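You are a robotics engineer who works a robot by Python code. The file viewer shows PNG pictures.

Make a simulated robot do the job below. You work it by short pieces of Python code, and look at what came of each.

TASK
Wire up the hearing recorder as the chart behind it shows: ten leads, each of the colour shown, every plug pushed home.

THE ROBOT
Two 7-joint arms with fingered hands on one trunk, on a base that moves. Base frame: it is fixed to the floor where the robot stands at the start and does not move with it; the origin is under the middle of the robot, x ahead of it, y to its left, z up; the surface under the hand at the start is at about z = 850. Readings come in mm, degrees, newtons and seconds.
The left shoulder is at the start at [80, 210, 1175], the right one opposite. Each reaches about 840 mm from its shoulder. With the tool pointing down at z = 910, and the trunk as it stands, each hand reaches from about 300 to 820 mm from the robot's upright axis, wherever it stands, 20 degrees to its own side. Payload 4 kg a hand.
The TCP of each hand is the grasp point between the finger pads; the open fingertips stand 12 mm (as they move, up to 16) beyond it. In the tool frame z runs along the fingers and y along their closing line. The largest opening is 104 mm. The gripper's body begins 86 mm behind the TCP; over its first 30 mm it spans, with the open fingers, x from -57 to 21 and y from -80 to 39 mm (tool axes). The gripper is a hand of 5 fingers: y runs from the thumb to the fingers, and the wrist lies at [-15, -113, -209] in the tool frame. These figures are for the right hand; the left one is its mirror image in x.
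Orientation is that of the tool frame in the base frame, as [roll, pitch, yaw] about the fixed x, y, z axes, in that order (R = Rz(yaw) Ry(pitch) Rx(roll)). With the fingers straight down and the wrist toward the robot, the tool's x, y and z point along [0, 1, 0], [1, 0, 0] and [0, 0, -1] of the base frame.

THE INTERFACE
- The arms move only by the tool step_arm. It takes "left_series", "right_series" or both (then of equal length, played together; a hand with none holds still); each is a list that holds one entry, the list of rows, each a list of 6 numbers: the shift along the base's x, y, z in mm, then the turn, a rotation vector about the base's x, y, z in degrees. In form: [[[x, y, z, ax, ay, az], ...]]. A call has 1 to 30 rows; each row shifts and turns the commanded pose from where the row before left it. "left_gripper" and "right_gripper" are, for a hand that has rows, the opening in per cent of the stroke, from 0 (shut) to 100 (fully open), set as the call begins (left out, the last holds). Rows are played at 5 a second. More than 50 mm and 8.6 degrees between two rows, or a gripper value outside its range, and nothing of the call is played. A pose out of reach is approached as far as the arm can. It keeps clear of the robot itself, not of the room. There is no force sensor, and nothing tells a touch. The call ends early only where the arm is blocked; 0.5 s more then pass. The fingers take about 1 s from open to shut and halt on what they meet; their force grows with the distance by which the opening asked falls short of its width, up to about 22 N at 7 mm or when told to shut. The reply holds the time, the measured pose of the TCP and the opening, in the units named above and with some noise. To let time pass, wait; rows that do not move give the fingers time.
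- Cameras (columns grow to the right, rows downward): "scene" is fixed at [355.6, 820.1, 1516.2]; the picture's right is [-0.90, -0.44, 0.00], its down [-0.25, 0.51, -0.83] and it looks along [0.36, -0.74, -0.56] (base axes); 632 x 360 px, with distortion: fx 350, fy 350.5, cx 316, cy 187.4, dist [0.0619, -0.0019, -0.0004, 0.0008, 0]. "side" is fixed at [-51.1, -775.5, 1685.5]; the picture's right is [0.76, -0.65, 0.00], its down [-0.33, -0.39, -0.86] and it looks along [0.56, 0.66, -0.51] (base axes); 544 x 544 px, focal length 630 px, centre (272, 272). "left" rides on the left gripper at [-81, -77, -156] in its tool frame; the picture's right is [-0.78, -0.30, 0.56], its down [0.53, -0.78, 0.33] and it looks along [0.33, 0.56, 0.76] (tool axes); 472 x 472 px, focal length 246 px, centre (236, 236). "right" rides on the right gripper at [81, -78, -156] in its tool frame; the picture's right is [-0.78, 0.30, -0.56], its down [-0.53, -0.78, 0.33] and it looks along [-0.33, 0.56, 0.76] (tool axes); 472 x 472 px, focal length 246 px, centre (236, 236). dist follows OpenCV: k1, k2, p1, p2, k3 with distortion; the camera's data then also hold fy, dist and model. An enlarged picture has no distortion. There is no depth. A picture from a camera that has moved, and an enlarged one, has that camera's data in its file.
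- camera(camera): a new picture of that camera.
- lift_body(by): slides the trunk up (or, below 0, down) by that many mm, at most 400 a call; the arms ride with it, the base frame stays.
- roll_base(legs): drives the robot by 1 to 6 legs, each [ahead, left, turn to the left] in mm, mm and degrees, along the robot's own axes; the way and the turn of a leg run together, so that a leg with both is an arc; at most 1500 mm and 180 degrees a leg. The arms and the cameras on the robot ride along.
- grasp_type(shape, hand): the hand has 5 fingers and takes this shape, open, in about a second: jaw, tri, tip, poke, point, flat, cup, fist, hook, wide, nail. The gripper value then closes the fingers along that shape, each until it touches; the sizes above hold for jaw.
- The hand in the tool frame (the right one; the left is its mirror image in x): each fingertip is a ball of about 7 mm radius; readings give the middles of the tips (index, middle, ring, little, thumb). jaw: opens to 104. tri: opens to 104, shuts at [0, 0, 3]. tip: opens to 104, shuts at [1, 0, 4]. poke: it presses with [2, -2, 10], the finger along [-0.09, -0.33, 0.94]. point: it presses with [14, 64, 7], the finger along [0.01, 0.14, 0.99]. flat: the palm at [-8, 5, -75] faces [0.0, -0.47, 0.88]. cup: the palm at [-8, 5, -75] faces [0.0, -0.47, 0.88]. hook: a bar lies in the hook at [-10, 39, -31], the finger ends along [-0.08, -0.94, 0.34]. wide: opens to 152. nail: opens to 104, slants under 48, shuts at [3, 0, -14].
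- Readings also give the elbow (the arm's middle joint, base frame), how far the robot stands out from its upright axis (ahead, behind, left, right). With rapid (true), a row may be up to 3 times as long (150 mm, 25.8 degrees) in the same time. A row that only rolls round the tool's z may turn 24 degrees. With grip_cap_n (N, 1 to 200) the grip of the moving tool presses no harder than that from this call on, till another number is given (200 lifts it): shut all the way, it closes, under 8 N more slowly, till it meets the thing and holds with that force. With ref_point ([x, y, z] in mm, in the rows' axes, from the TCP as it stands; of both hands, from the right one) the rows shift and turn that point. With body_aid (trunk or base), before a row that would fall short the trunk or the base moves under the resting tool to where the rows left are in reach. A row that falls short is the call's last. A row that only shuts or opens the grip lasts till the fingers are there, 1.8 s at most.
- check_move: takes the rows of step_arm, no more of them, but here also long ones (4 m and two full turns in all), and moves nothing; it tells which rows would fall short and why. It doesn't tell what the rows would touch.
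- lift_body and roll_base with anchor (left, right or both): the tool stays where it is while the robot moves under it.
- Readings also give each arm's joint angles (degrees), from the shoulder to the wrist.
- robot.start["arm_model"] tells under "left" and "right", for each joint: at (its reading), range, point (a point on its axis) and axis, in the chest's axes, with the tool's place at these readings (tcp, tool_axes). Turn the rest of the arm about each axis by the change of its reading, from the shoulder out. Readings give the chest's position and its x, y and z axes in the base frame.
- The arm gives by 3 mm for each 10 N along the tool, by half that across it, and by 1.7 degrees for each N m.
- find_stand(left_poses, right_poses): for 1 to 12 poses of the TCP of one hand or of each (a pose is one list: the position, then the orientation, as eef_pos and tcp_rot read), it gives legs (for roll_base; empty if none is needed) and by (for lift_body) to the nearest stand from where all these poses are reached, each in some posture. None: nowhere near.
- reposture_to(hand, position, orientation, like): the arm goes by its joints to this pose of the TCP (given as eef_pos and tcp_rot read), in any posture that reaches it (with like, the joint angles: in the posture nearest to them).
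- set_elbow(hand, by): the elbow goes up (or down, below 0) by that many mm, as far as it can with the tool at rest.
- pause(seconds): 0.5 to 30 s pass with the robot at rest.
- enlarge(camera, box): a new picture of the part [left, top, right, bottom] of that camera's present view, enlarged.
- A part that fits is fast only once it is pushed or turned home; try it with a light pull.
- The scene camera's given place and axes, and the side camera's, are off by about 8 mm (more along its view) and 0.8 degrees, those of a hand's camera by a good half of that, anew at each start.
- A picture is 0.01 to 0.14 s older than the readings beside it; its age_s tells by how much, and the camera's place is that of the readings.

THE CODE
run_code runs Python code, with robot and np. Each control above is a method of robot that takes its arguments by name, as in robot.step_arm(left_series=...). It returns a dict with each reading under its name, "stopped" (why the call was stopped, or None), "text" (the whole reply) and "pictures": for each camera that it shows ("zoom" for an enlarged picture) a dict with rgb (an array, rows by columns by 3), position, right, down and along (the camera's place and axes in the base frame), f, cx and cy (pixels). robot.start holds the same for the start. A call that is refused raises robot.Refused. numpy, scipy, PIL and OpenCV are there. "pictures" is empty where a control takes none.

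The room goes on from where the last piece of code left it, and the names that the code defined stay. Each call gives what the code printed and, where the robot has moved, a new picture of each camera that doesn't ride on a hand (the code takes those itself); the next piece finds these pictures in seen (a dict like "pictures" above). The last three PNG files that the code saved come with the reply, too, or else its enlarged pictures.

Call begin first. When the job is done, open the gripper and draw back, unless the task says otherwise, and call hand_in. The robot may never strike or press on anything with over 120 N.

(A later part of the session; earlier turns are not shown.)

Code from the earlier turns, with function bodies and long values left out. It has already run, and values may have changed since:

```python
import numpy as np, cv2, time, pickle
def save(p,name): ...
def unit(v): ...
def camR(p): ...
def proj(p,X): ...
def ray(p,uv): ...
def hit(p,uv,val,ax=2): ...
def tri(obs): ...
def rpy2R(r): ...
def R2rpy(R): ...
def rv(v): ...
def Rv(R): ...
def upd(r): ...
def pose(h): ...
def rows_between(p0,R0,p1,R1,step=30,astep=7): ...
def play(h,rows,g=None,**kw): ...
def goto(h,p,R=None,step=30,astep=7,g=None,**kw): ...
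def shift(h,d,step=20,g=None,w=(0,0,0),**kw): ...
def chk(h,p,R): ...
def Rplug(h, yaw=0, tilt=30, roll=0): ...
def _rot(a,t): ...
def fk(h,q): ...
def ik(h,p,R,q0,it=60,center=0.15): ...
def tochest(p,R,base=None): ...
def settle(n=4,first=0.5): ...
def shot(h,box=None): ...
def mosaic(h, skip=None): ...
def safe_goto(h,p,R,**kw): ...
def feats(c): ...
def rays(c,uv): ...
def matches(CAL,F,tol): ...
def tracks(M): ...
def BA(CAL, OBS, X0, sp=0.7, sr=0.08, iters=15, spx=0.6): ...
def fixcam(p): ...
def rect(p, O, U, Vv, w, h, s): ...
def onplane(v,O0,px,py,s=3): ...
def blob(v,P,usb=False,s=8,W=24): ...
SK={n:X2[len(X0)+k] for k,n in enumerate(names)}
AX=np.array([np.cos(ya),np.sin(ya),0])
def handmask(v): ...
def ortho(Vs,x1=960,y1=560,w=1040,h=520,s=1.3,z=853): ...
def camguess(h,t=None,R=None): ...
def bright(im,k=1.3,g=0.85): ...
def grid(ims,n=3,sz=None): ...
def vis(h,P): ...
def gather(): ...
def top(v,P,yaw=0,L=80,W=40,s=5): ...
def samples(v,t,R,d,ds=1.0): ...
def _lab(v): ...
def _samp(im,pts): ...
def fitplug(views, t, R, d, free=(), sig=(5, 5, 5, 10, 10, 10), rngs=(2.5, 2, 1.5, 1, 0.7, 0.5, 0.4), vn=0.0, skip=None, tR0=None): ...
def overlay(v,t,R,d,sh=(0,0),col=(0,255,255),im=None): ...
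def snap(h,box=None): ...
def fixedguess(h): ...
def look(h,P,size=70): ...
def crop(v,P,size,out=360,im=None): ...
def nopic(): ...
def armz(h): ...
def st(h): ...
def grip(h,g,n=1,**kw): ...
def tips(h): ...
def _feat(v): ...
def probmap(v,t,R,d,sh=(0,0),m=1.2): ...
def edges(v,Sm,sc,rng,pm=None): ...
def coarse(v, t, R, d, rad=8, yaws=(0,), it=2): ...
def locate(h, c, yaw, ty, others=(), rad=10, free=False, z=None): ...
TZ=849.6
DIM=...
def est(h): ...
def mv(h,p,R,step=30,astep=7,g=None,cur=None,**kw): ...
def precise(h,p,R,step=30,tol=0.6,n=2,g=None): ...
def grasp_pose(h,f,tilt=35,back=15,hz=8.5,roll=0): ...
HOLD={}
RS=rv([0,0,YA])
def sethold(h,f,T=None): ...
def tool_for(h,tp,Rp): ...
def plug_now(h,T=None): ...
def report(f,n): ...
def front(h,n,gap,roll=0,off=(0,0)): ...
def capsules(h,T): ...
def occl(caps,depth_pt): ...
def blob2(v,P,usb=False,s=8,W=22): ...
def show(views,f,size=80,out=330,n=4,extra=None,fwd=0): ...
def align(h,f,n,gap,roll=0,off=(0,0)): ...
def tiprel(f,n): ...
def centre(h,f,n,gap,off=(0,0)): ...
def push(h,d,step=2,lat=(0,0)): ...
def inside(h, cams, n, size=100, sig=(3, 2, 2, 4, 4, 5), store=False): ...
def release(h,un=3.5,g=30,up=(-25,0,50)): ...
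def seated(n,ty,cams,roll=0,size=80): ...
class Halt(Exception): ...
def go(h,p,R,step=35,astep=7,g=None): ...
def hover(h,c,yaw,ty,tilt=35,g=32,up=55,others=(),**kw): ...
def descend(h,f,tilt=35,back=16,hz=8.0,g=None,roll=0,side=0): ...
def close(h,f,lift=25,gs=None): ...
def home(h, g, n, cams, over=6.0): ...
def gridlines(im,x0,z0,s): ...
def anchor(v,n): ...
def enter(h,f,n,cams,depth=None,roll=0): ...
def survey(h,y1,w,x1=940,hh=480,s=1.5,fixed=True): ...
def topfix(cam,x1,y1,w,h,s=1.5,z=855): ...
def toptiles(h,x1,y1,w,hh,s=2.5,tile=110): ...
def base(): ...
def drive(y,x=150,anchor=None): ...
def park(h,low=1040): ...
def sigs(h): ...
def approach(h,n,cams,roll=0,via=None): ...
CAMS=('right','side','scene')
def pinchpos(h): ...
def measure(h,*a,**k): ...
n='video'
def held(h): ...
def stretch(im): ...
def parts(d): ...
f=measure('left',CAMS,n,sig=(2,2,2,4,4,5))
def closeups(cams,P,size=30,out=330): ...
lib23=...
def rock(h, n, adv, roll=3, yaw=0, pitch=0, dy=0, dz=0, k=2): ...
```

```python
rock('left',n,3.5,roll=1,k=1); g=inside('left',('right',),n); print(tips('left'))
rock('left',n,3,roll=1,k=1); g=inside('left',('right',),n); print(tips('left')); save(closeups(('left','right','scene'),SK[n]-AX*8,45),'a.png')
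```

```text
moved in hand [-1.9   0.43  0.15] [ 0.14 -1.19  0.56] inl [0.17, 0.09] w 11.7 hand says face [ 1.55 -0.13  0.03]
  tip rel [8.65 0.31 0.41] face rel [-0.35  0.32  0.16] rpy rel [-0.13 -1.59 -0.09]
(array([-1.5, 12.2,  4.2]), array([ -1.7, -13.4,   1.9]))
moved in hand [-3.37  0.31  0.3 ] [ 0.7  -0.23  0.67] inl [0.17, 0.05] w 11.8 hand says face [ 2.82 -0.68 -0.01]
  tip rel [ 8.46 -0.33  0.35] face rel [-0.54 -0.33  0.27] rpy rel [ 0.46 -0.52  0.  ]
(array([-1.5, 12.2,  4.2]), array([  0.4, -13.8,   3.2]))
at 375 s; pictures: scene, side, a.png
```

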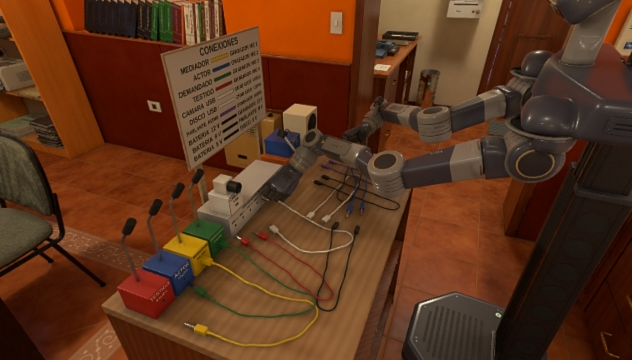

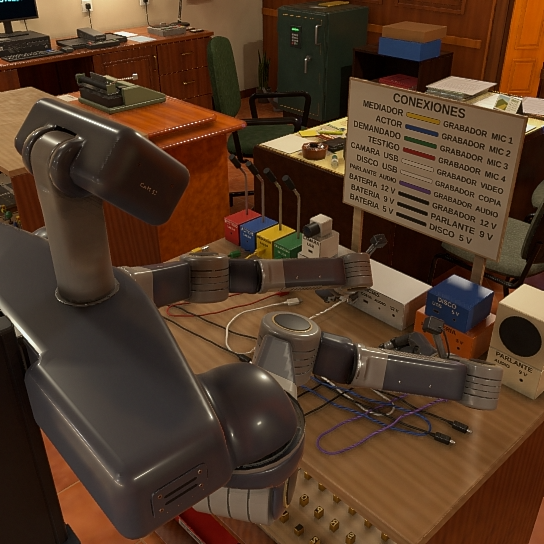

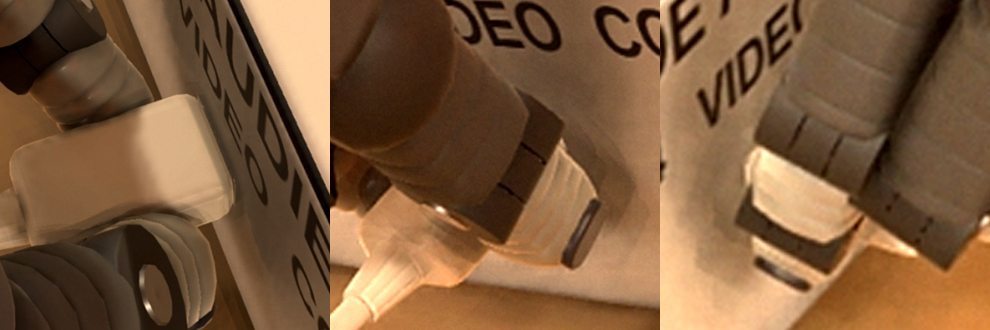

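```python
lib24 = r'''
def release(h,un=4.5,g=None,up=(-25,0,50)):
    if g is None: g=(HOLD[h]['d']['W']+8)/1.04
    shift(h,-AX*un,step=2); grip(h,g,3); shift(h,RS@np.array([-3,0,14.]),step=5); shift(h,RS@np.array(up,float),step=20); upd(robot.pause(seconds=0.5)); HOLD.pop(h,None)
def descend(h,f,tilt=35,back=16,hz=9.0,g=None,roll=0,side=0):
    p,R=grasp_pose(h,f,tilt,back,hz,roll); p=p+R[:,1]*side
    c=chk(h,p,R)['text']
    if not c.startswith('every row'): raise Halt('not in reach: '+c[:500])
    mv(h,p+[0,0,20],R,step=20,g=g); upd(robot.pause(seconds=0.5)); mv(h,p+[0,0,4],R,step=8); upd(robot.pause(seconds=0.5))
    mv(h,p+[0,0,-0.3],R,step=4); upd(robot.pause(seconds=0.5)); print('down err',p-est(h)[0])
'''
open('lib24.py','w').write(lib24); exec(lib24)
release('left',un=6); f=seated(n,'usb',('left','right','side')); a=show(f['views'],f,55,250,fwd=-6); save(a,'a.png')
f=hover('left',(822.6,202),-12,'jack',g=30,up=55); descend('left',f); close('left',f,30); f0=measure('left',('right',))
n='mic4'; f=approach('left',n,CAMS); save(np.vstack([np.pad(a,((0,0),(0,250),(0,0))),show(f['views'],f,70,250,extra=SK[n],fwd=8)]),'a.png')
```

```text
video face rel [ 0.73  0.26 -0.1 ] rpy [ 0.85 -0.93 -1.42] inl [0.1, 0.47, 0.5]
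plug [822.92 202.46 857.05] rpy [ -0.33   0.17 -10.11] inl [0.74]
down err [-0.13 -0.25 -1.16]
width 15.8 15.8 [ 0.  11.6  3.3] [ -1.  -13.2   2.4]
moved in hand [-0.01  0.25 -0.67] [-1.02  0.19 -1.43] inl [0.73, 0.59] sd [0.22 0.32 0.3  1.61 0.32 0.24] anch []
  pinch in plug [-16.57  -0.85   2.53]
moved in hand [ 0.06 -0.15 -0.16] [ 0.06 -0.37 -0.46] inl [0.77] sd [0.3  0.34 0.45 0.68 0.95 0.47] anch []
  pinch in plug [-16.61  -0.83   2.8 ]
moved in hand [ 0.06  0.12 -0.4 ] [ 0.47  0.44 -0.12] inl [0.71, 0.4, 0.12, 0.42] sd [0.12 0.1  0.1  1.53 0.15 0.15] anch [[-1.1, -0.5], [-0.7, -0.1], None, None]
  tip rel [-8.07 -0.65 -0.69] face rel [-37.67  -0.58  -0.64] rpy rel [ 0.73  0.1  -0.13]
  pinch in plug [-16.7   -0.95   3.08]
moved in hand [ 0.06 -0.01 -0.12] [ 0.27 -0.12 -0.15] inl [0.64, 0.38, 0.14, 0.37] sd [0.12 0.1  0.1  1.49 0.16 0.16] anch [[-0.4, -0.6], [-0.6, -0.1], None, None]
  tip rel [-4.35  0.45 -0.13] face rel [-33.95   0.39  -0.13] rpy rel [ 0.1  -0.    0.12]
  pinch in plug [-16.75  -0.96   3.24]
left [859.   94.  886.8] q [20, 68, -76, 53, 14, -87, 140] elbow [483, 132, 1056] armz 199 w 15.1
at 396 s; pictures: scene, side, a.png
```

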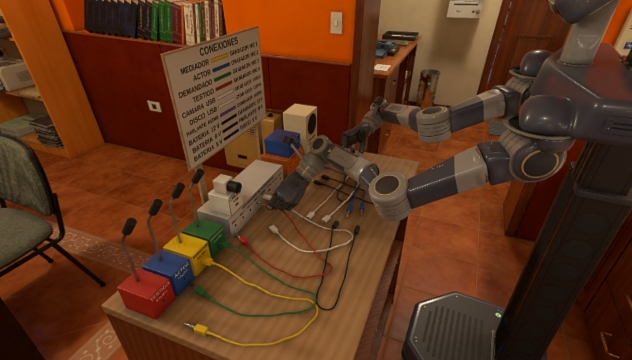

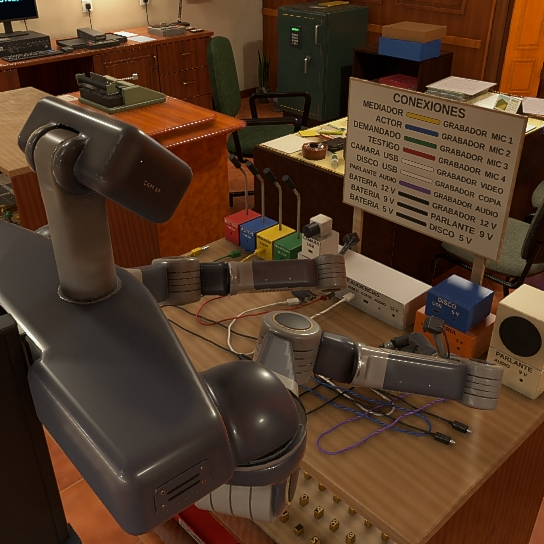

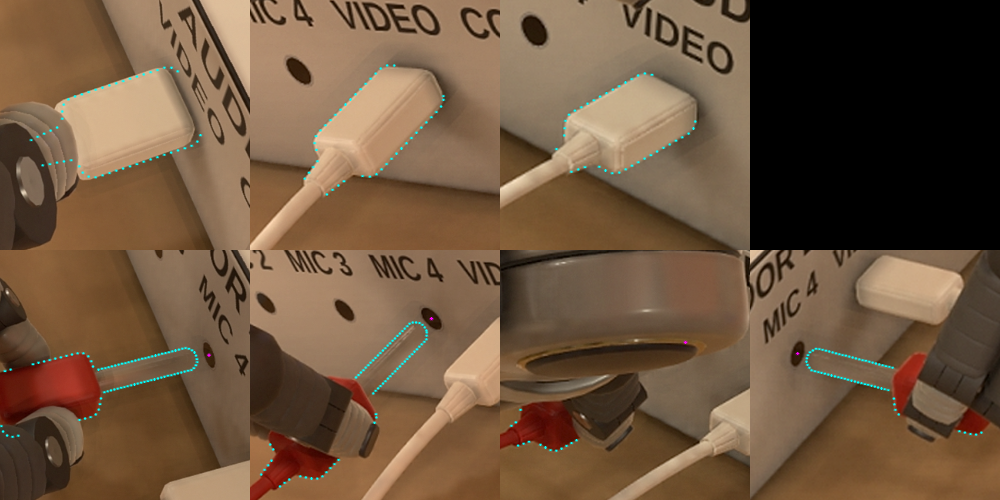

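```python
lib25 = r'''
def finish(h,f,n,ty,cams,over=7.0,chkcams=None,up=(-25,0,50),roll=0):
    g=enter(h,f,n,cams,roll=roll); save(show(g['views'],g,60,250),'a.png'); g=home(h,g,n,cams,over)
    for i in range(2):
        if (g['t']-SK[n])@AX>-1.0: break
        push(h,2,step=1); g=inside(h,cams,n)
    a=show(g['views'],g,60,250,fwd=-(g['d']['Lp'])/2); save(a,'a.png')
    if (g['t']-SK[n])@AX<-1.2: raise Halt('not home')
    release(h,up=up); s=seated(n,ty,chkcams or cams,roll); b=show(s['views'],s,60,250,fwd=-(g['d']['Lp'])/2); save(np.hstack([a[:,:250],b]),'a.png'); return s
'''
open('lib25.py','w').write(lib25); exec(lib25)
s=finish('left',f,n,'jack',('right',),chkcams=('right','scene','side'))
go('left',[760,120,1000],Rplug('left',-10,35)); save(topfix('scene',930,550,560,420,1.3),'b.png')
```

```text
moved in hand [-0.06 -0.15  0.55] [-0.99  0.85  0.65] inl [0.48, 0.14] w 16.2 hand says face [-22.84   0.22  -0.2 ]
  tip rel [ 6.69  0.49 -0.11] face rel [-22.9    0.07   0.35] rpy rel [-0.89  0.89  0.82]
moved in hand [-2.   -0.43  1.22] [1.07 1.23 0.07] inl [0.25, 0.12] w 14.1 hand says face [-6.21 -0.06  0.2 ]
  tip rel [21.39 -0.34  0.66] face rel [-8.2  -0.49  1.42] rpy rel [1.08 1.48 0.3 ]
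moved in hand [-2.11  0.22  0.57] [0.23 1.7  0.38] inl [0.22, 0.02] w 14.4 hand says face [ 2.25  0.03 -0.34]
  tip rel [29.72  0.62 -0.8 ] face rel [0.14 0.24 0.24] rpy rel [0.2  2.   0.73]
mic4 face rel [0.25 0.06 0.19] rpy [ 0.67  0.23 -0.14] inl [0.44, 0.43, 0.47]
at 410 s; pictures: scene, side, a.png, b.png
```

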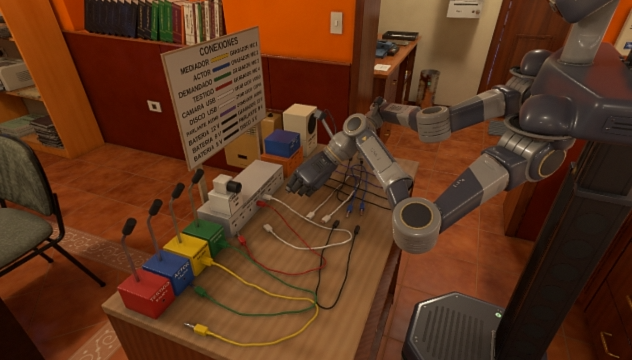

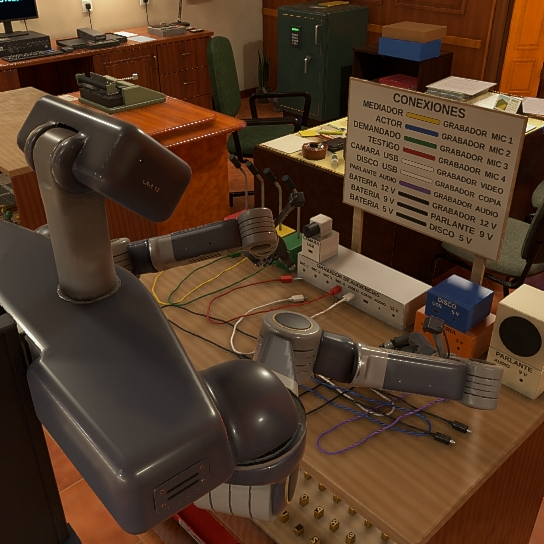

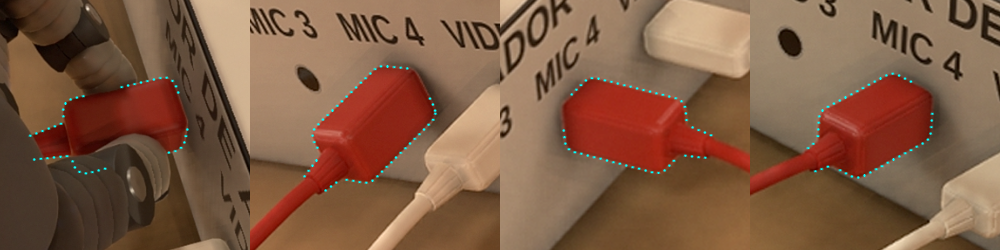

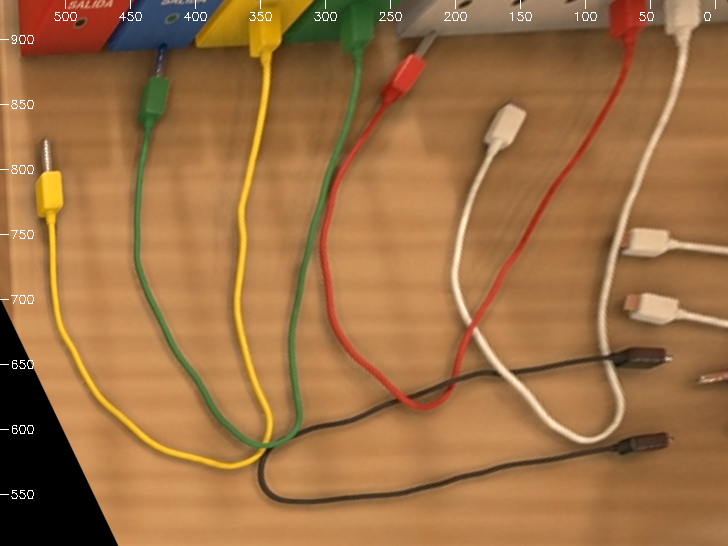

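```python
park('right'); drive(30)
f=hover('left',(871,238),-37,'jack',g=27,up=60); save(np.hstack([show(f['views'],f,110,330),crop(look('scene',f['c'],200),f['c']+[0,0,30],200,330)]),'a.png'); st('left')
```

```text
right [ 596.4 -661.2 1019.3] q [4, 66, 63, 106, -25, -108, -26] elbow [501, -409, 1046] armz 196 w 19.6
base [155.1  27.   -0.1]
plug [868.34 241.44 857.07] rpy [ -0.38   0.11 -33.54] inl [0.91]
left [848.8 222.6 917.9] q [35, 68, -81, 76, 23, -66, 112] elbow [453, 410, 1058] armz 208 w 25.7
at 421 s; pictures: scene, side, a.png
```

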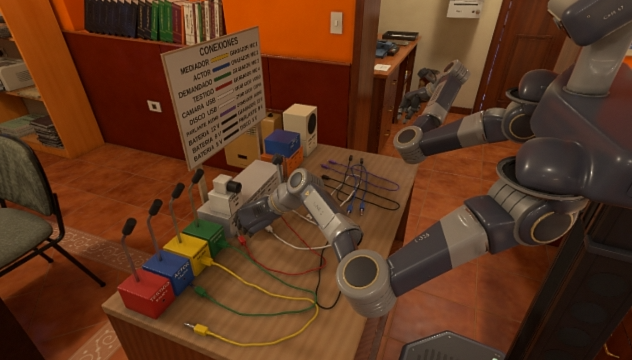

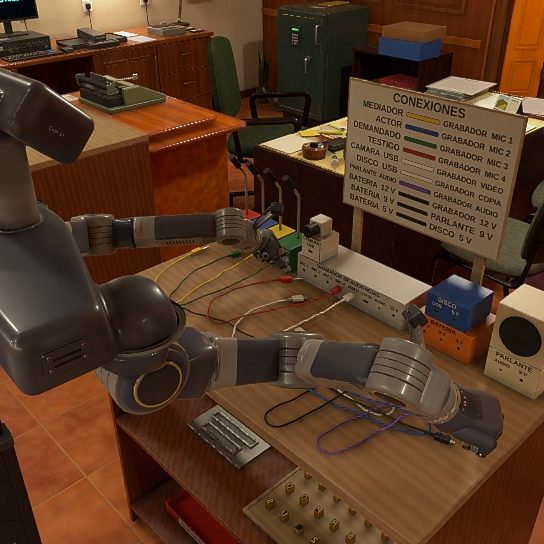

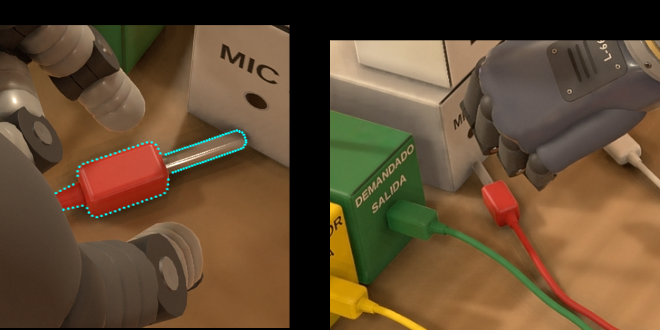

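```python
f2=dict(f); Rn=rv([0,0,-19]); f2['R']=Rn; f2['t']=f['c']+Rn[:,0]*14+[-2,0,0]
descend('left',f2,g=28); close('left',f2,6); shift('left',[-30,-8,20],step=8); upd(robot.pause(seconds=0.5))
CAMS=('side','scene'); f0=measure('left',CAMS,sig=(3,3,2,4,4,8)); f0=measure('left',CAMS); save(show(f0['views'],f0,70,300),'a.png')
```

```text
down err [ 0.14  0.35 -1.52]
width 17.5 17.0 [-1.3 12.1  2.1] [  0.4 -11.9   0.6]
moved in hand [ 1.62  0.82 -0.21] [0.02 2.16 2.72] inl [0.15, 0.19, 0.01] sd [0.31 0.37 0.44 3.25 0.64 0.62] anch []
  pinch in plug [-17.01  -0.21   2.05]
moved in hand [ 0.28  0.49 -0.6 ] [0.   1.79 1.47] inl [0.13, 0.18, 0.03] sd [0.3  0.39 0.44 2.64 0.58 0.66] anch []
  pinch in plug [-17.38  -0.26   2.11]
at 430 s; pictures: scene, side, a.png
```

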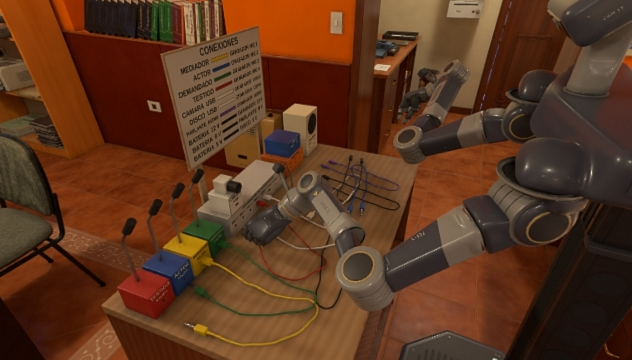

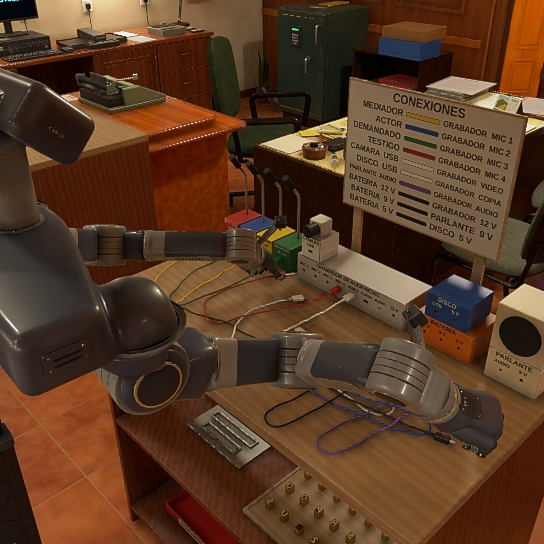

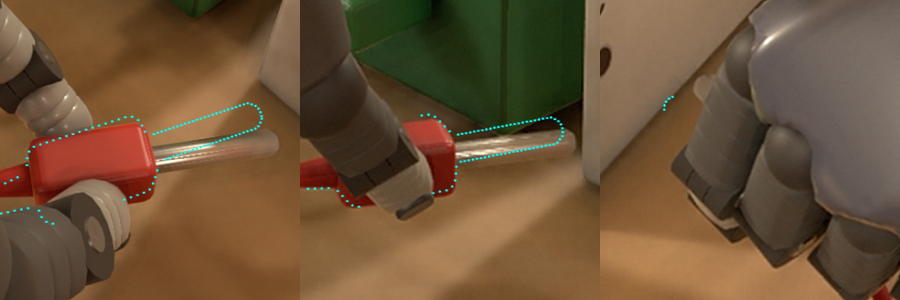

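```python
lib26 = r'''
def refind(h,yaws=(-12,-8,-4,0,4,8,12),pitches=(0,)):
    tp,Rp=plug_now(h); d=HOLD[h]['d']; v=look(h,tp+Rp[:,0]*(d['Lp']-d['L'])/2,100); tp,Rp=plug_now(h,v['T']); sk=occl(capsules(h,v['T']),tp-Rp[:,0]*8); best=None
    c=tp-Rp[:,0]*16
    for y in yaws:
        for pt in pitches:
            R=Rp@rv([0,pt,y]); f=fitplug([v],c+R[:,0]*16,R,d,sig=(2,2,0.6,0.7 if 'Hp' in d else 2,3,5),rngs=(2.5,2,1.5,1,.7,.5),skip=sk)
            if best is None or f['inl'][0]>best['inl'][0]: best=f
    best['views']=[v]; best['skip']=sk; print('refind',Rp.T@(best['t']-tp),Rv(Rp.T@best['R']),best['inl']); sethold(h,best); return best
def lay(h,c,yaw,g=None,up=45,z=0):
    d=HOLD[h]['d']; R=rv([0,0,yaw]); tp=np.array([c[0],c[1],TZ+d['H']/2+z])+R[:,0]*d['L']/2; p,Rt=tool_for(h,tp,R)
    p[2]=max(p[2],TZ+12.3); go(h,p+[0,0,15],Rt,step=15,astep=5); upd(robot.pause(seconds=0.5)); mv(h,p+[0,0,0.5],Rt,step=5); grip(h,(d['W']+13)/1.04 if g is None else g,3); HOLD.pop(h); shift(h,[0,0,up],step=10)
def approach(h,n,cams,roll=0,via=None):
    if via is not None:
        for q in via: go(h,*q,step=25)
    go(h,*front(h,n,28,roll,(0,4)),step=22,astep=5); upd(robot.pause(seconds=0.5)); held(h)
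    f=refind(h,yaws=(-8,-4,0,4,8))
    if f['inl'][0]<0.3: save(show(f['views'],f,80,330),'a.png'); raise Halt('poor fit')
    go(h,*front(h,n,9,roll),step=8); upd(robot.pause(seconds=0.5))
    f=measure(h,cams,n); align(h,f,n,5,roll); f=measure(h,cams,n); st(h); return f
'''
open('lib26.py','w').write(lib26); exec(lib26)
refind('left',yaws=(-18,-14,-10,-6)); lay('left',(815,235),-15)
f=hover('left',(815,235),-15,'jack',g=30,up=50); descend('left',f); close('left',f,45); f0=refind('left',yaws=(-4,0,4)); f0=measure('left',CAMS); save(show(f0['views'],f0,70,300),'a.png')
```

```text
refind [-0.11 -2.7   0.27] [ -0.89  -3.57 -12.13] [0.67]
plug [822.4  234.91 857.01] rpy [  0.01   0.05 -32.85] inl [0.07]
down err [ 0.88 -0.56 -0.43]
width 15.3 15.5 [-0.7 12.1  2.4] [ -1.4 -13.2   2.1]
refind [ 1.27 -1.37  0.03] [-0.19 -0.14 -3.6 ] [0.19]
moved in hand [ 0.22 -0.04 -0.75] [ 0.18 -2.16 -2.6 ] inl [0.23, 0.17, 0.0] sd [0.24 0.42 0.46 2.4  0.65 0.53] anch []
  pinch in plug [-18.38  -0.95   3.42]
at 445 s; pictures: scene, side, a.png
```

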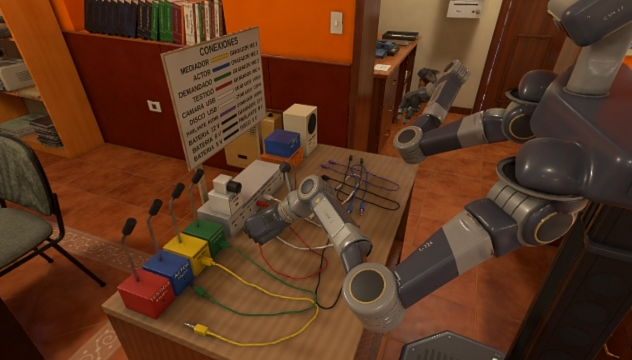

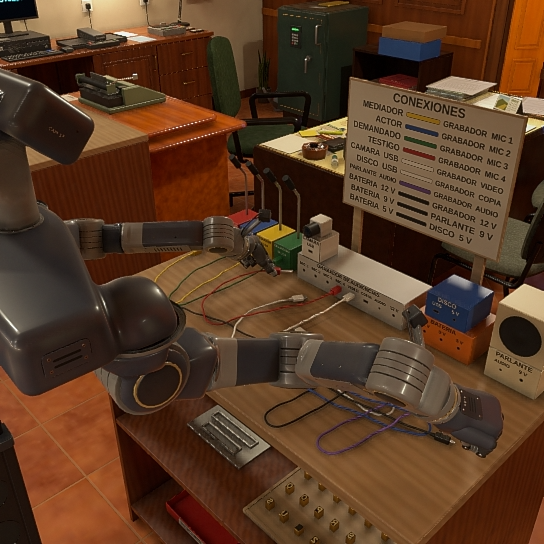

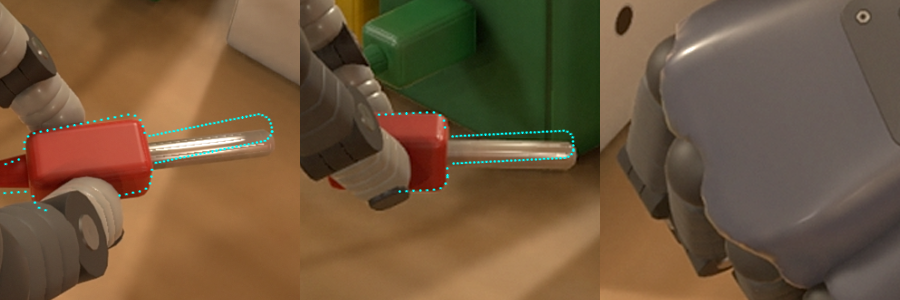

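```python
lib27 = r'''
def locate(h,c,yaw,ty,others=(),rad=12,free=False,z=None,span=30,minq=0.4):
    d=DIM[ty]; R0=rv([0,0,yaw]); c=np.array([c[0],c[1],TZ+d['H']/2 if z is None else z]); t0=c+R0[:,0]*d['L']/2
    vs=[look(k,c,110) for k in (h,)+tuple(others)]; best=None
    uv,R=coarse(vs[0],t0,R0,d,rad,yaws=range(-span,span+1,3),it=3); t=hit(vs[0],uv,t0[2]); cc=t-R[:,0]*d['L']/2
    for dy in(0,-5,5,-10,10):
        R1=rv([0,0,dy])@R
        f=fitplug(vs[:1],cc+R1[:,0]*d['L']/2,R1,d,sig=(4,4,1,8,6,6) if free else (4,4,0.3,1,1,6),rngs=(3,2.5,2,1.5,1,.7,.5,.4))
        if best is None or f['inl'][0]>best['inl'][0]: best=f
        if f['inl'][0]>0.7: break
    f=best
    if others: f=fitplug(vs,f['t'],f['R'],d,sig=(4,4,4,10,8,6) if free else (4,4,0.3,1,1,6),rngs=(2,1.5,1,.7,.5,.4),vn=0.3)
    f['views']=vs; f['c']=f['t']-f['R'][:,0]*d['L']/2
    print('plug',f['c'],'rpy',R2rpy(f['R']),'inl',f['inl'])
    if f['inl'][0]<minq: save(show(vs,f,110,400),'a.png'); raise Halt('poor fit')
    return f
'''
open('lib27.py','w').write(lib27); exec(lib27)
refind('left',yaws=(-14,-10,-6,-3)); tp,Rp=plug_now('left'); print(R2rpy(Rp)); lay('left',(815,232),-40)
f=hover('left',(815,232),-40,'jack',g=30,up=50); descend('left',f); close('left',f,45); f0=refind('left',yaws=(-8,-4,0,4)); f0=measure('left',CAMS); save(show(f0['views'],f0,70,300),'a.png')
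```

```text
refind [-0.21 -1.42 -0.19] [-0.35  1.88 -4.09] [0.78]
[ -0.27  -0.37 -43.16]
plug [823.68 233.95 857.02] rpy [ -0.     0.03 -56.74] inl [0.27]
Traceback (most recent call last):
  File "code69", line 21, in <module>
    f=hover('left',(815,232),-40,'jack',g=30,up=50); descend('left',f); close('left',f,45); f0=refind('left',yaws=(-8,-4,0,4)); f0=measure('left',CAMS); save(show(f0['views'],f0,70,300),'a.png')
Halt: poor fit
at 453 s; pictures: scene, side, a.png
```

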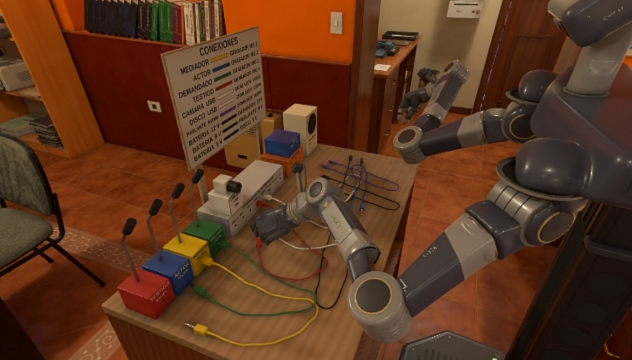

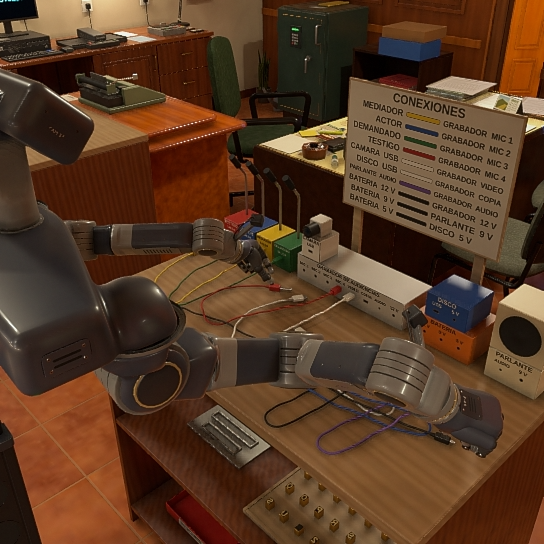

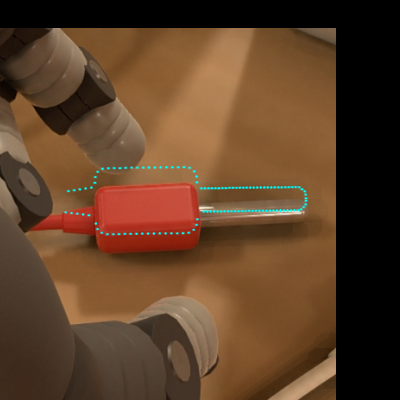

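```python
lib28 = r'''
def colmask(v,col):
    L,a,b=np.moveaxis(_lab(v),2,0); C=np.hypot(a,b); hue=np.degrees(np.arctan2(b,a)); Lm=np.median(L)
    if col=='red': m=(a>28)&(hue<48)
    elif col=='green': m=a<-3
    elif col=='yellow': m=(C>42)&(hue>72)
    elif col=='blue': m=b<2
    elif col=='purple': m=(a>18)&(b<12)
    elif col=='white': m=(L>Lm+7)&(C<0.48*L)
    elif col=='black': m=(L<0.62*Lm)&(C<19)
    return m.astype(np.float32)
def coarse2(v,t,R,d,col,rad,yaws):
    sc=v['f']/((t-v['position'])@np.array(v['along'])); pm=colmask(v,col); best=None; n=int(rad*sc); m=int(2.5*sc); pad=np.pad(pm,n+m+400,constant_values=0.3); Ps=parts(d)
    for y in yaws:
        R2=rv([0,0,y])@R; t2=t+(R2-R)[:,0]*d['L']/2; U=[proj(v,P@R2.T+t2) for P in(Ps[0],Ps[2])]; lo=np.floor(np.vstack(U).min(0)).astype(int)-m; hi=np.ceil(np.vstack(U).max(0)).astype(int)+m
        a=np.zeros((hi[1]-lo[1],hi[0]-lo[0]),np.uint8)
        for u in U: cv2.fillConvexPoly(a,cv2.convexHull((u-lo).astype(np.float32)).astype(np.int32),1)
        k=a.astype(np.float32)-0.8*((cv2.distanceTransform(1-a,cv2.DIST_L2,3)<m)&(a==0)); o=n+m+400
        res=cv2.matchTemplate(pad[lo[1]+o-n:hi[1]+o+n,lo[0]+o-n:hi[0]+o+n],k.astype(np.float32),cv2.TM_CCORR)/a.sum(); j=np.unravel_index(res.argmax(),res.shape)
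        if best is None or res.max()>best[0]: best=(res.max(),proj(v,t2)[0]+np.array([j[1]-n,j[0]-n]),R2)
    return best[1],best[2],best[0]
TY={'red':'jack','green':'jack','yellow':'jack','blue':'jack','white':'usb','black':'dc','purple':'mini'}
def locate(h,c,yaw,col,others=(),rad=14,free=False,z=None,span=30,minq=0.4):
    d=DIM[TY[col]]; R0=rv([0,0,yaw]); c=np.array([c[0],c[1],TZ+d['H']/2 if z is None else z]); t0=c+R0[:,0]*d['L']/2
    vs=[look(k,c,110) for k in (h,)+tuple(others)]; best=None
    uv,R,q=coarse2(vs[0],t0,R0,d,col,rad,range(-span,span+1,3)); t=hit(vs[0],uv,t0[2]); cc=t-R[:,0]*d['L']/2
    for dy in(0,-5,5,-10,10):
        R1=rv([0,0,dy])@R
        f=fitplug(vs[:1],cc+R1[:,0]*d['L']/2,R1,d,sig=(4,4,1,8,6,6) if free else (4,4,0.3,1,1,6),rngs=(2.5,2,1.5,1,.7,.5,.4))
        if best is None or f['inl'][0]>best['inl'][0]: best=f
        if f['inl'][0]>0.7: break
    f=best
    if others: f=fitplug(vs,f['t'],f['R'],d,sig=(4,4,4,10,8,6) if free else (4,4,0.3,1,1,6),rngs=(2,1.5,1,.7,.5,.4),vn=0.3)
    f['views']=vs; f['c']=f['t']-f['R'][:,0]*d['L']/2
    print('plug',f['c'],'rpy',R2rpy(f['R']),'inl',f['inl'],'coarse',round(float(q),2))
    if f['inl'][0]<minq: save(show(vs,f,110,400),'a.png'); raise Halt('poor fit')
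    return f
'''
open('lib28.py','w').write(lib28); exec(lib28)
f=locate('left',(820,230),-55,'red'); descend('left',f); close('left',f,45); f0=refind('left',yaws=(-8,-4,0,4)); f0=measure('left',CAMS); save(show(f0['views'],f0,70,300),'a.png')
```

```text
plug [819.38 231.01 857.02] rpy [ -0.22   0.2  -54.4 ] inl [0.88] coarse 0.95
down err [ 0.89 -0.53 -1.03]
width 18.7 18.7 [-0.1 13.6  3.5] [ -0.3 -11.9   2.5]
refind [-0.35  1.12 -0.23] [ 0.23 -0.18 -1.41] [0.74]
moved in hand [ 0.11  0.18 -0.25] [-0.14 -0.17 -0.05] inl [0.74, 0.66, 0.0] sd [0.2  0.32 0.35 1.52 0.31 0.24] anch []
  pinch in plug [-17.47  -1.61   1.96]
at 461 s; pictures: scene, side, a.png
```

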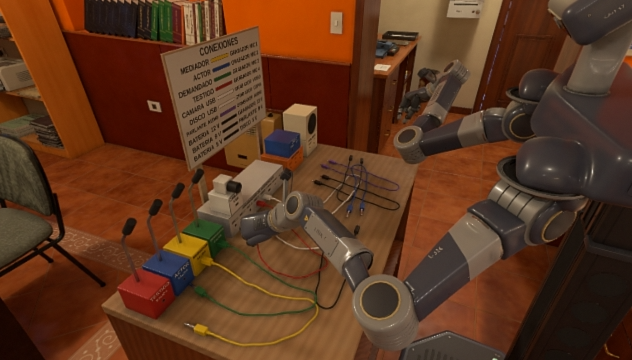

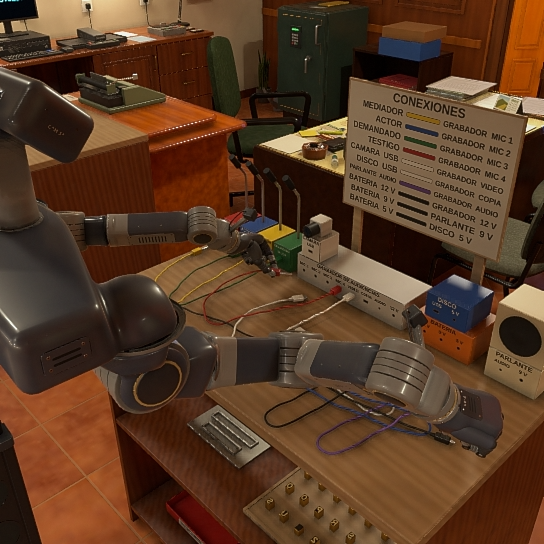

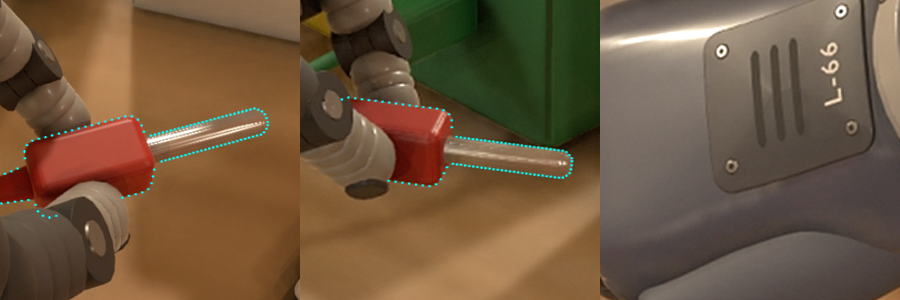

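```python
n='testigo'
go('left',[800,260,935],Rplug('left',-20,35),step=18,astep=5); go('left',[795,470,925],Rplug('left',5,35),step=18,astep=5); held('left')
f=approach('left',n,CAMS); save(show(f['views'],f,70,280,extra=SK[n],fwd=8),'a.png')
```

```text
refind [0.17 1.23 0.12] [-0.59 -2.41  4.88] [0.73]
moved in hand [ 0.17  0.45 -0.2 ] [-1.21 -1.25  0.47] inl [0.66, 0.46, 0.16] sd [0.14 0.13 0.17 1.79 0.3  0.24] anch [[-0.8, -0.0], None, None]
  tip rel [-8.79  0.72  1.6 ] face rel [-38.38   0.44   0.9 ] rpy rel [-0.9  -1.35  0.54]
  pinch in plug [-17.85  -1.72   3.13]
moved in hand [-0.71 -1.05  0.47] [ 1.   -0.12 -1.76] inl [0.65, 0.43, 0.1] sd [0.13 0.13 0.17 1.84 0.27 0.22] anch [[-0.1, -0.1], None, None]
  tip rel [-5.25 -2.    0.8 ] face rel [-34.84  -1.08   0.69] rpy rel [ 0.88 -0.22 -1.78]
  pinch in plug [-17.11  -1.15   2.71]
left [837.6 498.  886.2] q [45, 70, -80, 56, 21, -69, 119] elbow [418, 448, 1067] armz 204 w 18.6
at 472 s; pictures: scene, side, a.png
```

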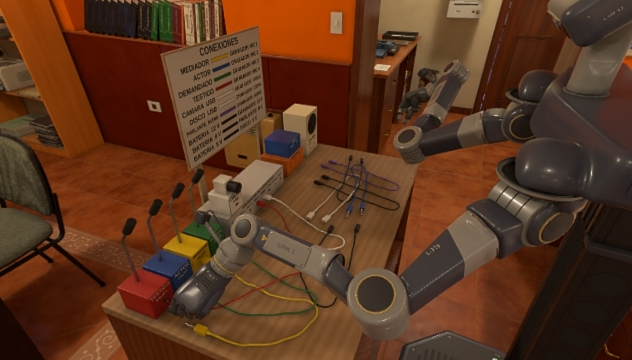

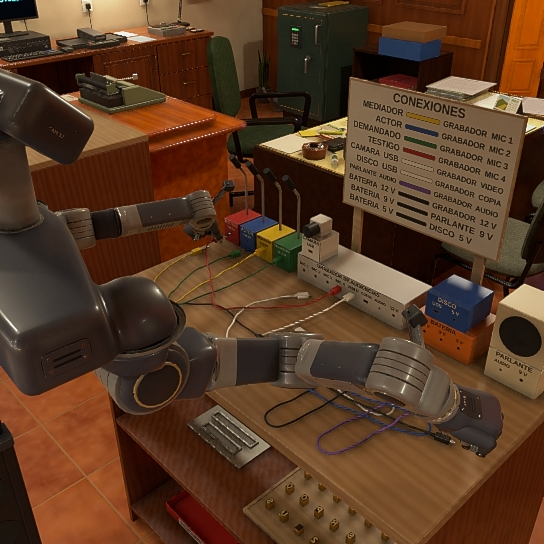

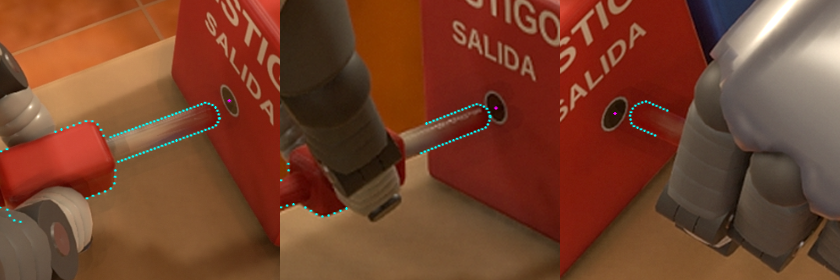

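```python
s=finish('left',f,n,'jack',('side',),chkcams=('left','side','scene'),up=(-40,0,55))
go('left',[700,600,1050],Rplug('left',-10,35)); save(topfix('side',930,550,560,420,1.3),'b.png')
```

```text
moved in hand [-0.15 -0.23  0.1 ] [ 0.73 -0.59 -0.76] inl [0.72, 0.39] sd [0.16 0.19 0.23 1.73 0.29 0.22] anch [[-0.5, 0.2], None]
  tip rel [-5.57 -0.68 -0.3 ] face rel [-35.16  -0.13  -0.48] rpy rel [ 0.93 -0.36 -1.06]
  pinch in plug [-16.92  -1.11   2.79]
moved in hand [ 0.88 -0.11  0.13] [-0.24 -0.02 -0.54] inl [0.52, 0.19] w 17.1 hand says face [-22.47   0.61   0.19]
  tip rel [ 8.   -0.32  0.52] face rel [-21.59   0.48   0.32] rpy rel [ 0.71 -0.37 -1.54]
moved in hand [-0.88 -0.34  0.31] [0.43 0.4  0.8 ] inl [0.26, 0.09] w 13.9 hand says face [-6.47  0.16 -0.13]
  tip rel [22.25 -0.06 -0.05] face rel [-7.35 -0.18  0.18] rpy rel [1.27 0.44 0.24]
moved in hand [-1.04 -0.26 -0.07] [-0.12 -0.9  -0.68] inl [0.21, 0.09] w 14.4 hand says face [1.24 0.7  0.5 ]
  tip rel [29.78 -0.19  0.81] face rel [0.19 0.45 0.43] rpy rel [ 0.66 -0.73 -1.24]
testigo face rel [0.03 0.13 0.01] rpy [ 1.23  0.22 -0.09] inl [0.4, 0.39, 0.29]
at 488 s; pictures: scene, side, a.png, b.png
```

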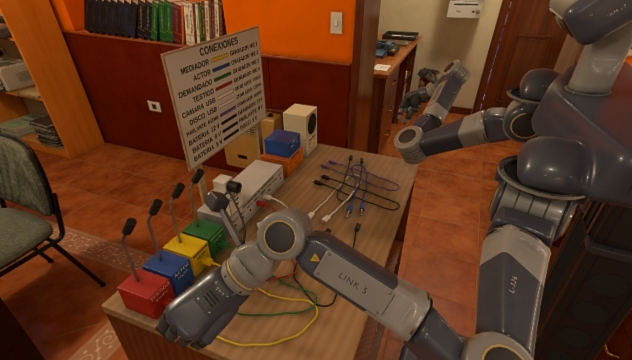

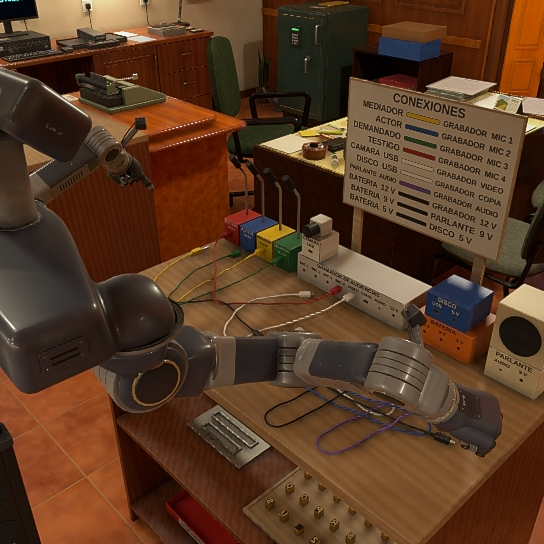

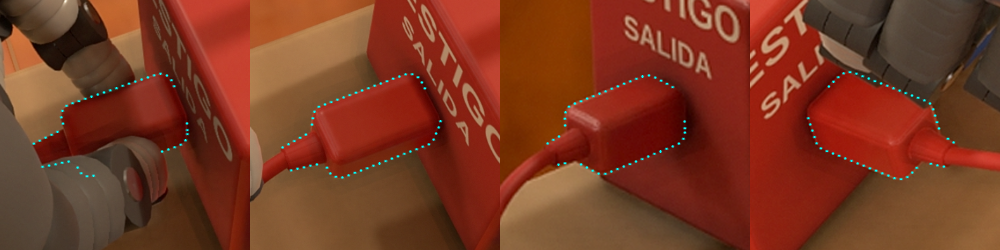

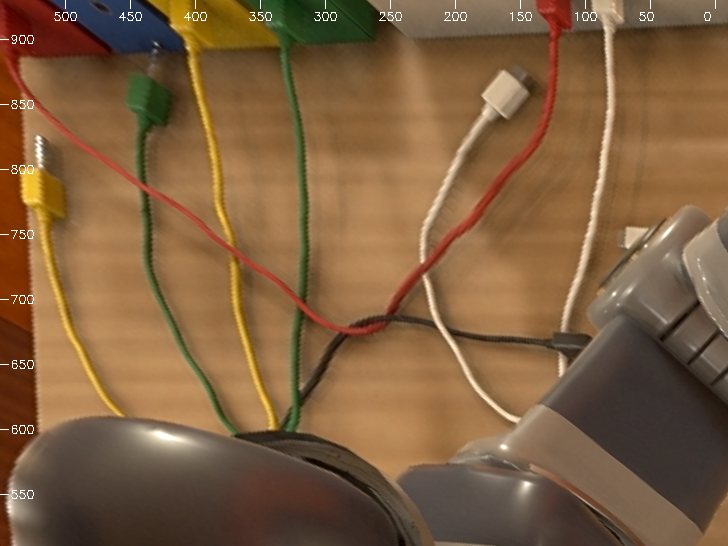

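```python
go('left',[660,330,1040],Rplug('left',-75,15)); upd(robot.pause(seconds=0.8)); st('left')
save(toptiles('left',730,380,440,220,2.4),'a.png')
```

```text
left [ 659.   330.1 1041.1] q [74, 83, -70, 106, 71, -75, 50] elbow [298, 529, 1136] armz 340 w 24.5
at 491 s; pictures: scene, side, a.png
```

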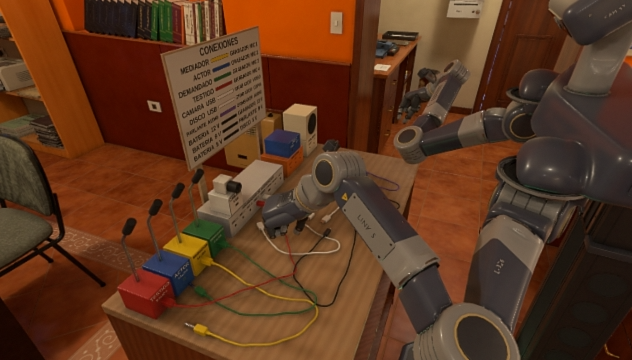

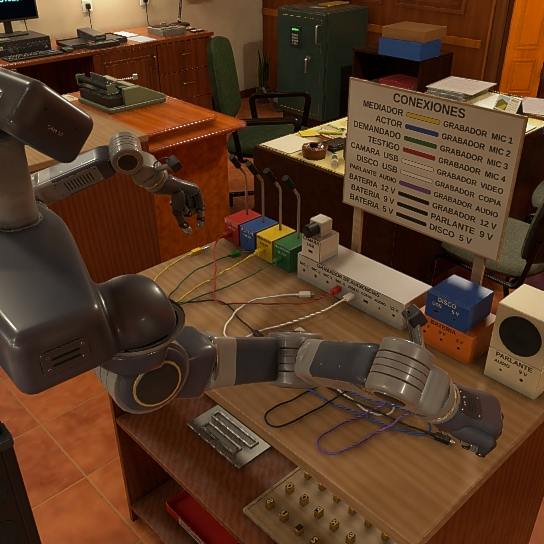

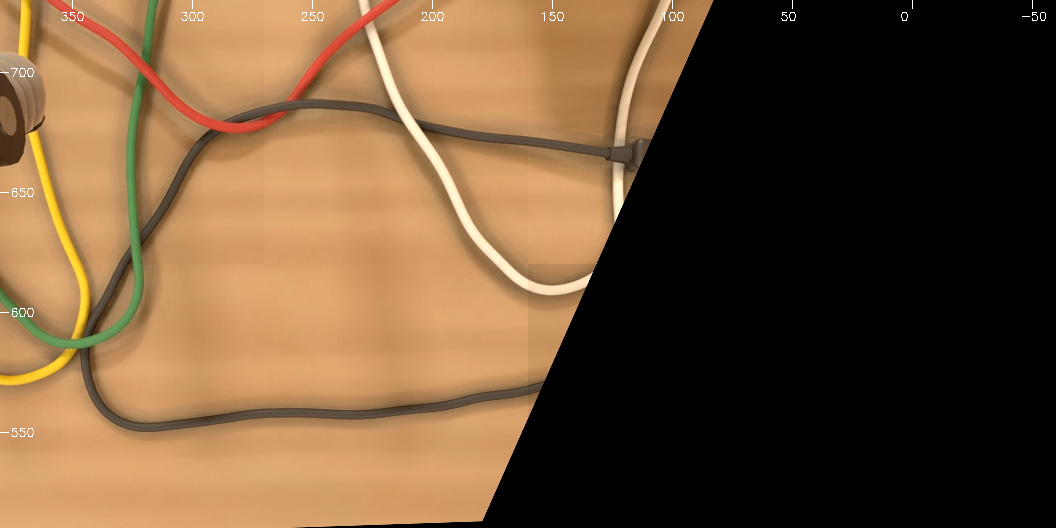

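```python
f=hover('left',(592,50),-82,'black',g=30,up=55,rad=18); st('left'); descend('left',f,back=15); close('left',f,40); f0=refind('left',yaws=(-4,0,4)); f0=measure('left',('scene',)); save(np.hstack([show(f['views'],f,70,300),show(f0['views'],f0,70,300)]),'a.png'); st('left')
```

```text
plug [591.1   44.68 855.9 ] rpy [ -0.32   0.1  -84.52] inl [0.76] coarse 0.85
left [568.4  53.9 912.7] q [56, 50, -101, 127, 19, -68, 91] elbow [350, 441, 983] armz 211 w 32.1
down err [-0.1   0.59  0.3 ]
width 10.3 10.3 [-1.   9.1  3.9] [  0.  -11.8   3.4]
refind [ 0.52 -0.4   0.02] [-0.38  0.09  0.19] [0.28]
moved in hand [ 3.51 -0.35  0.57] [-0.09  0.68 -0.42] inl [0.46, 0.0] sd [0.48 0.67 1.4  2.18 2.78 1.4 ] anch []
  pinch in plug [-18.78   0.54   2.12]
left [590.9  47.5 901.4] q [54, 51, -99, 121, 23, -62, 88] elbow [360, 441, 987] armz 182 w 10.3
at 504 s; pictures: scene, side, a.png
```

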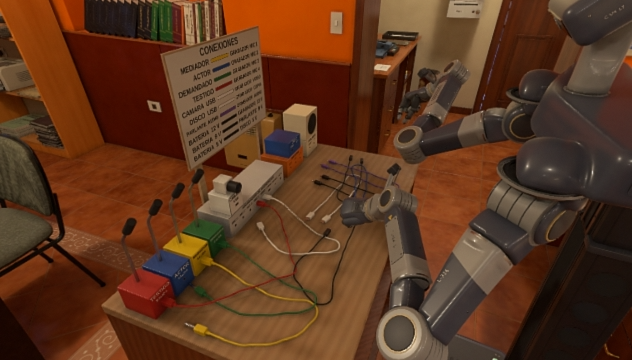

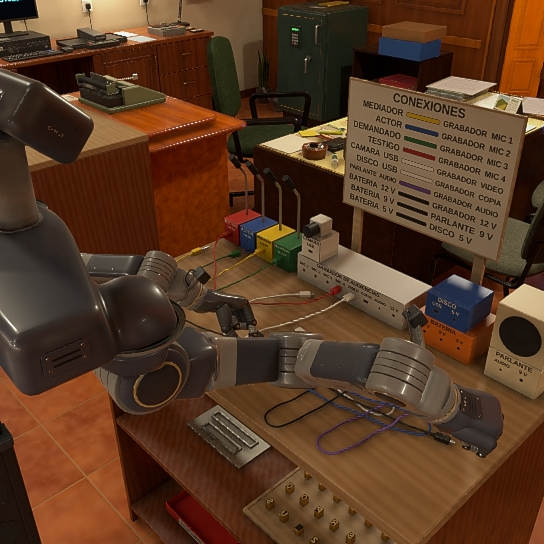

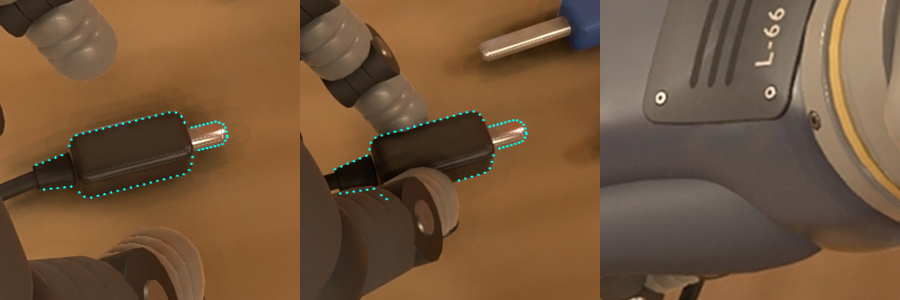

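```python
def wide(cam='scene',P=(680,220,900),size=420): return bright(look(cam,P,size)['rgb'])
go('left',[570,60,1120],Rplug('left',-80,55),step=15,astep=3); held('left'); drive(-170); held('left'); a=wide(); st('left')
drive(-250); held('left'); b=wide(); save(np.hstack([a,b]),'a.png')
```

```text
base [ 149.2 -169.    -0.1]
left [ 564.6 -140.7 1120. ] q [50, 68, -60, 134, 55, -74, 101] elbow [391, 260, 1051] armz 367 w 10.5
base [ 153.  -252.3    0.1]
at 512 s; pictures: scene, side, a.png
```

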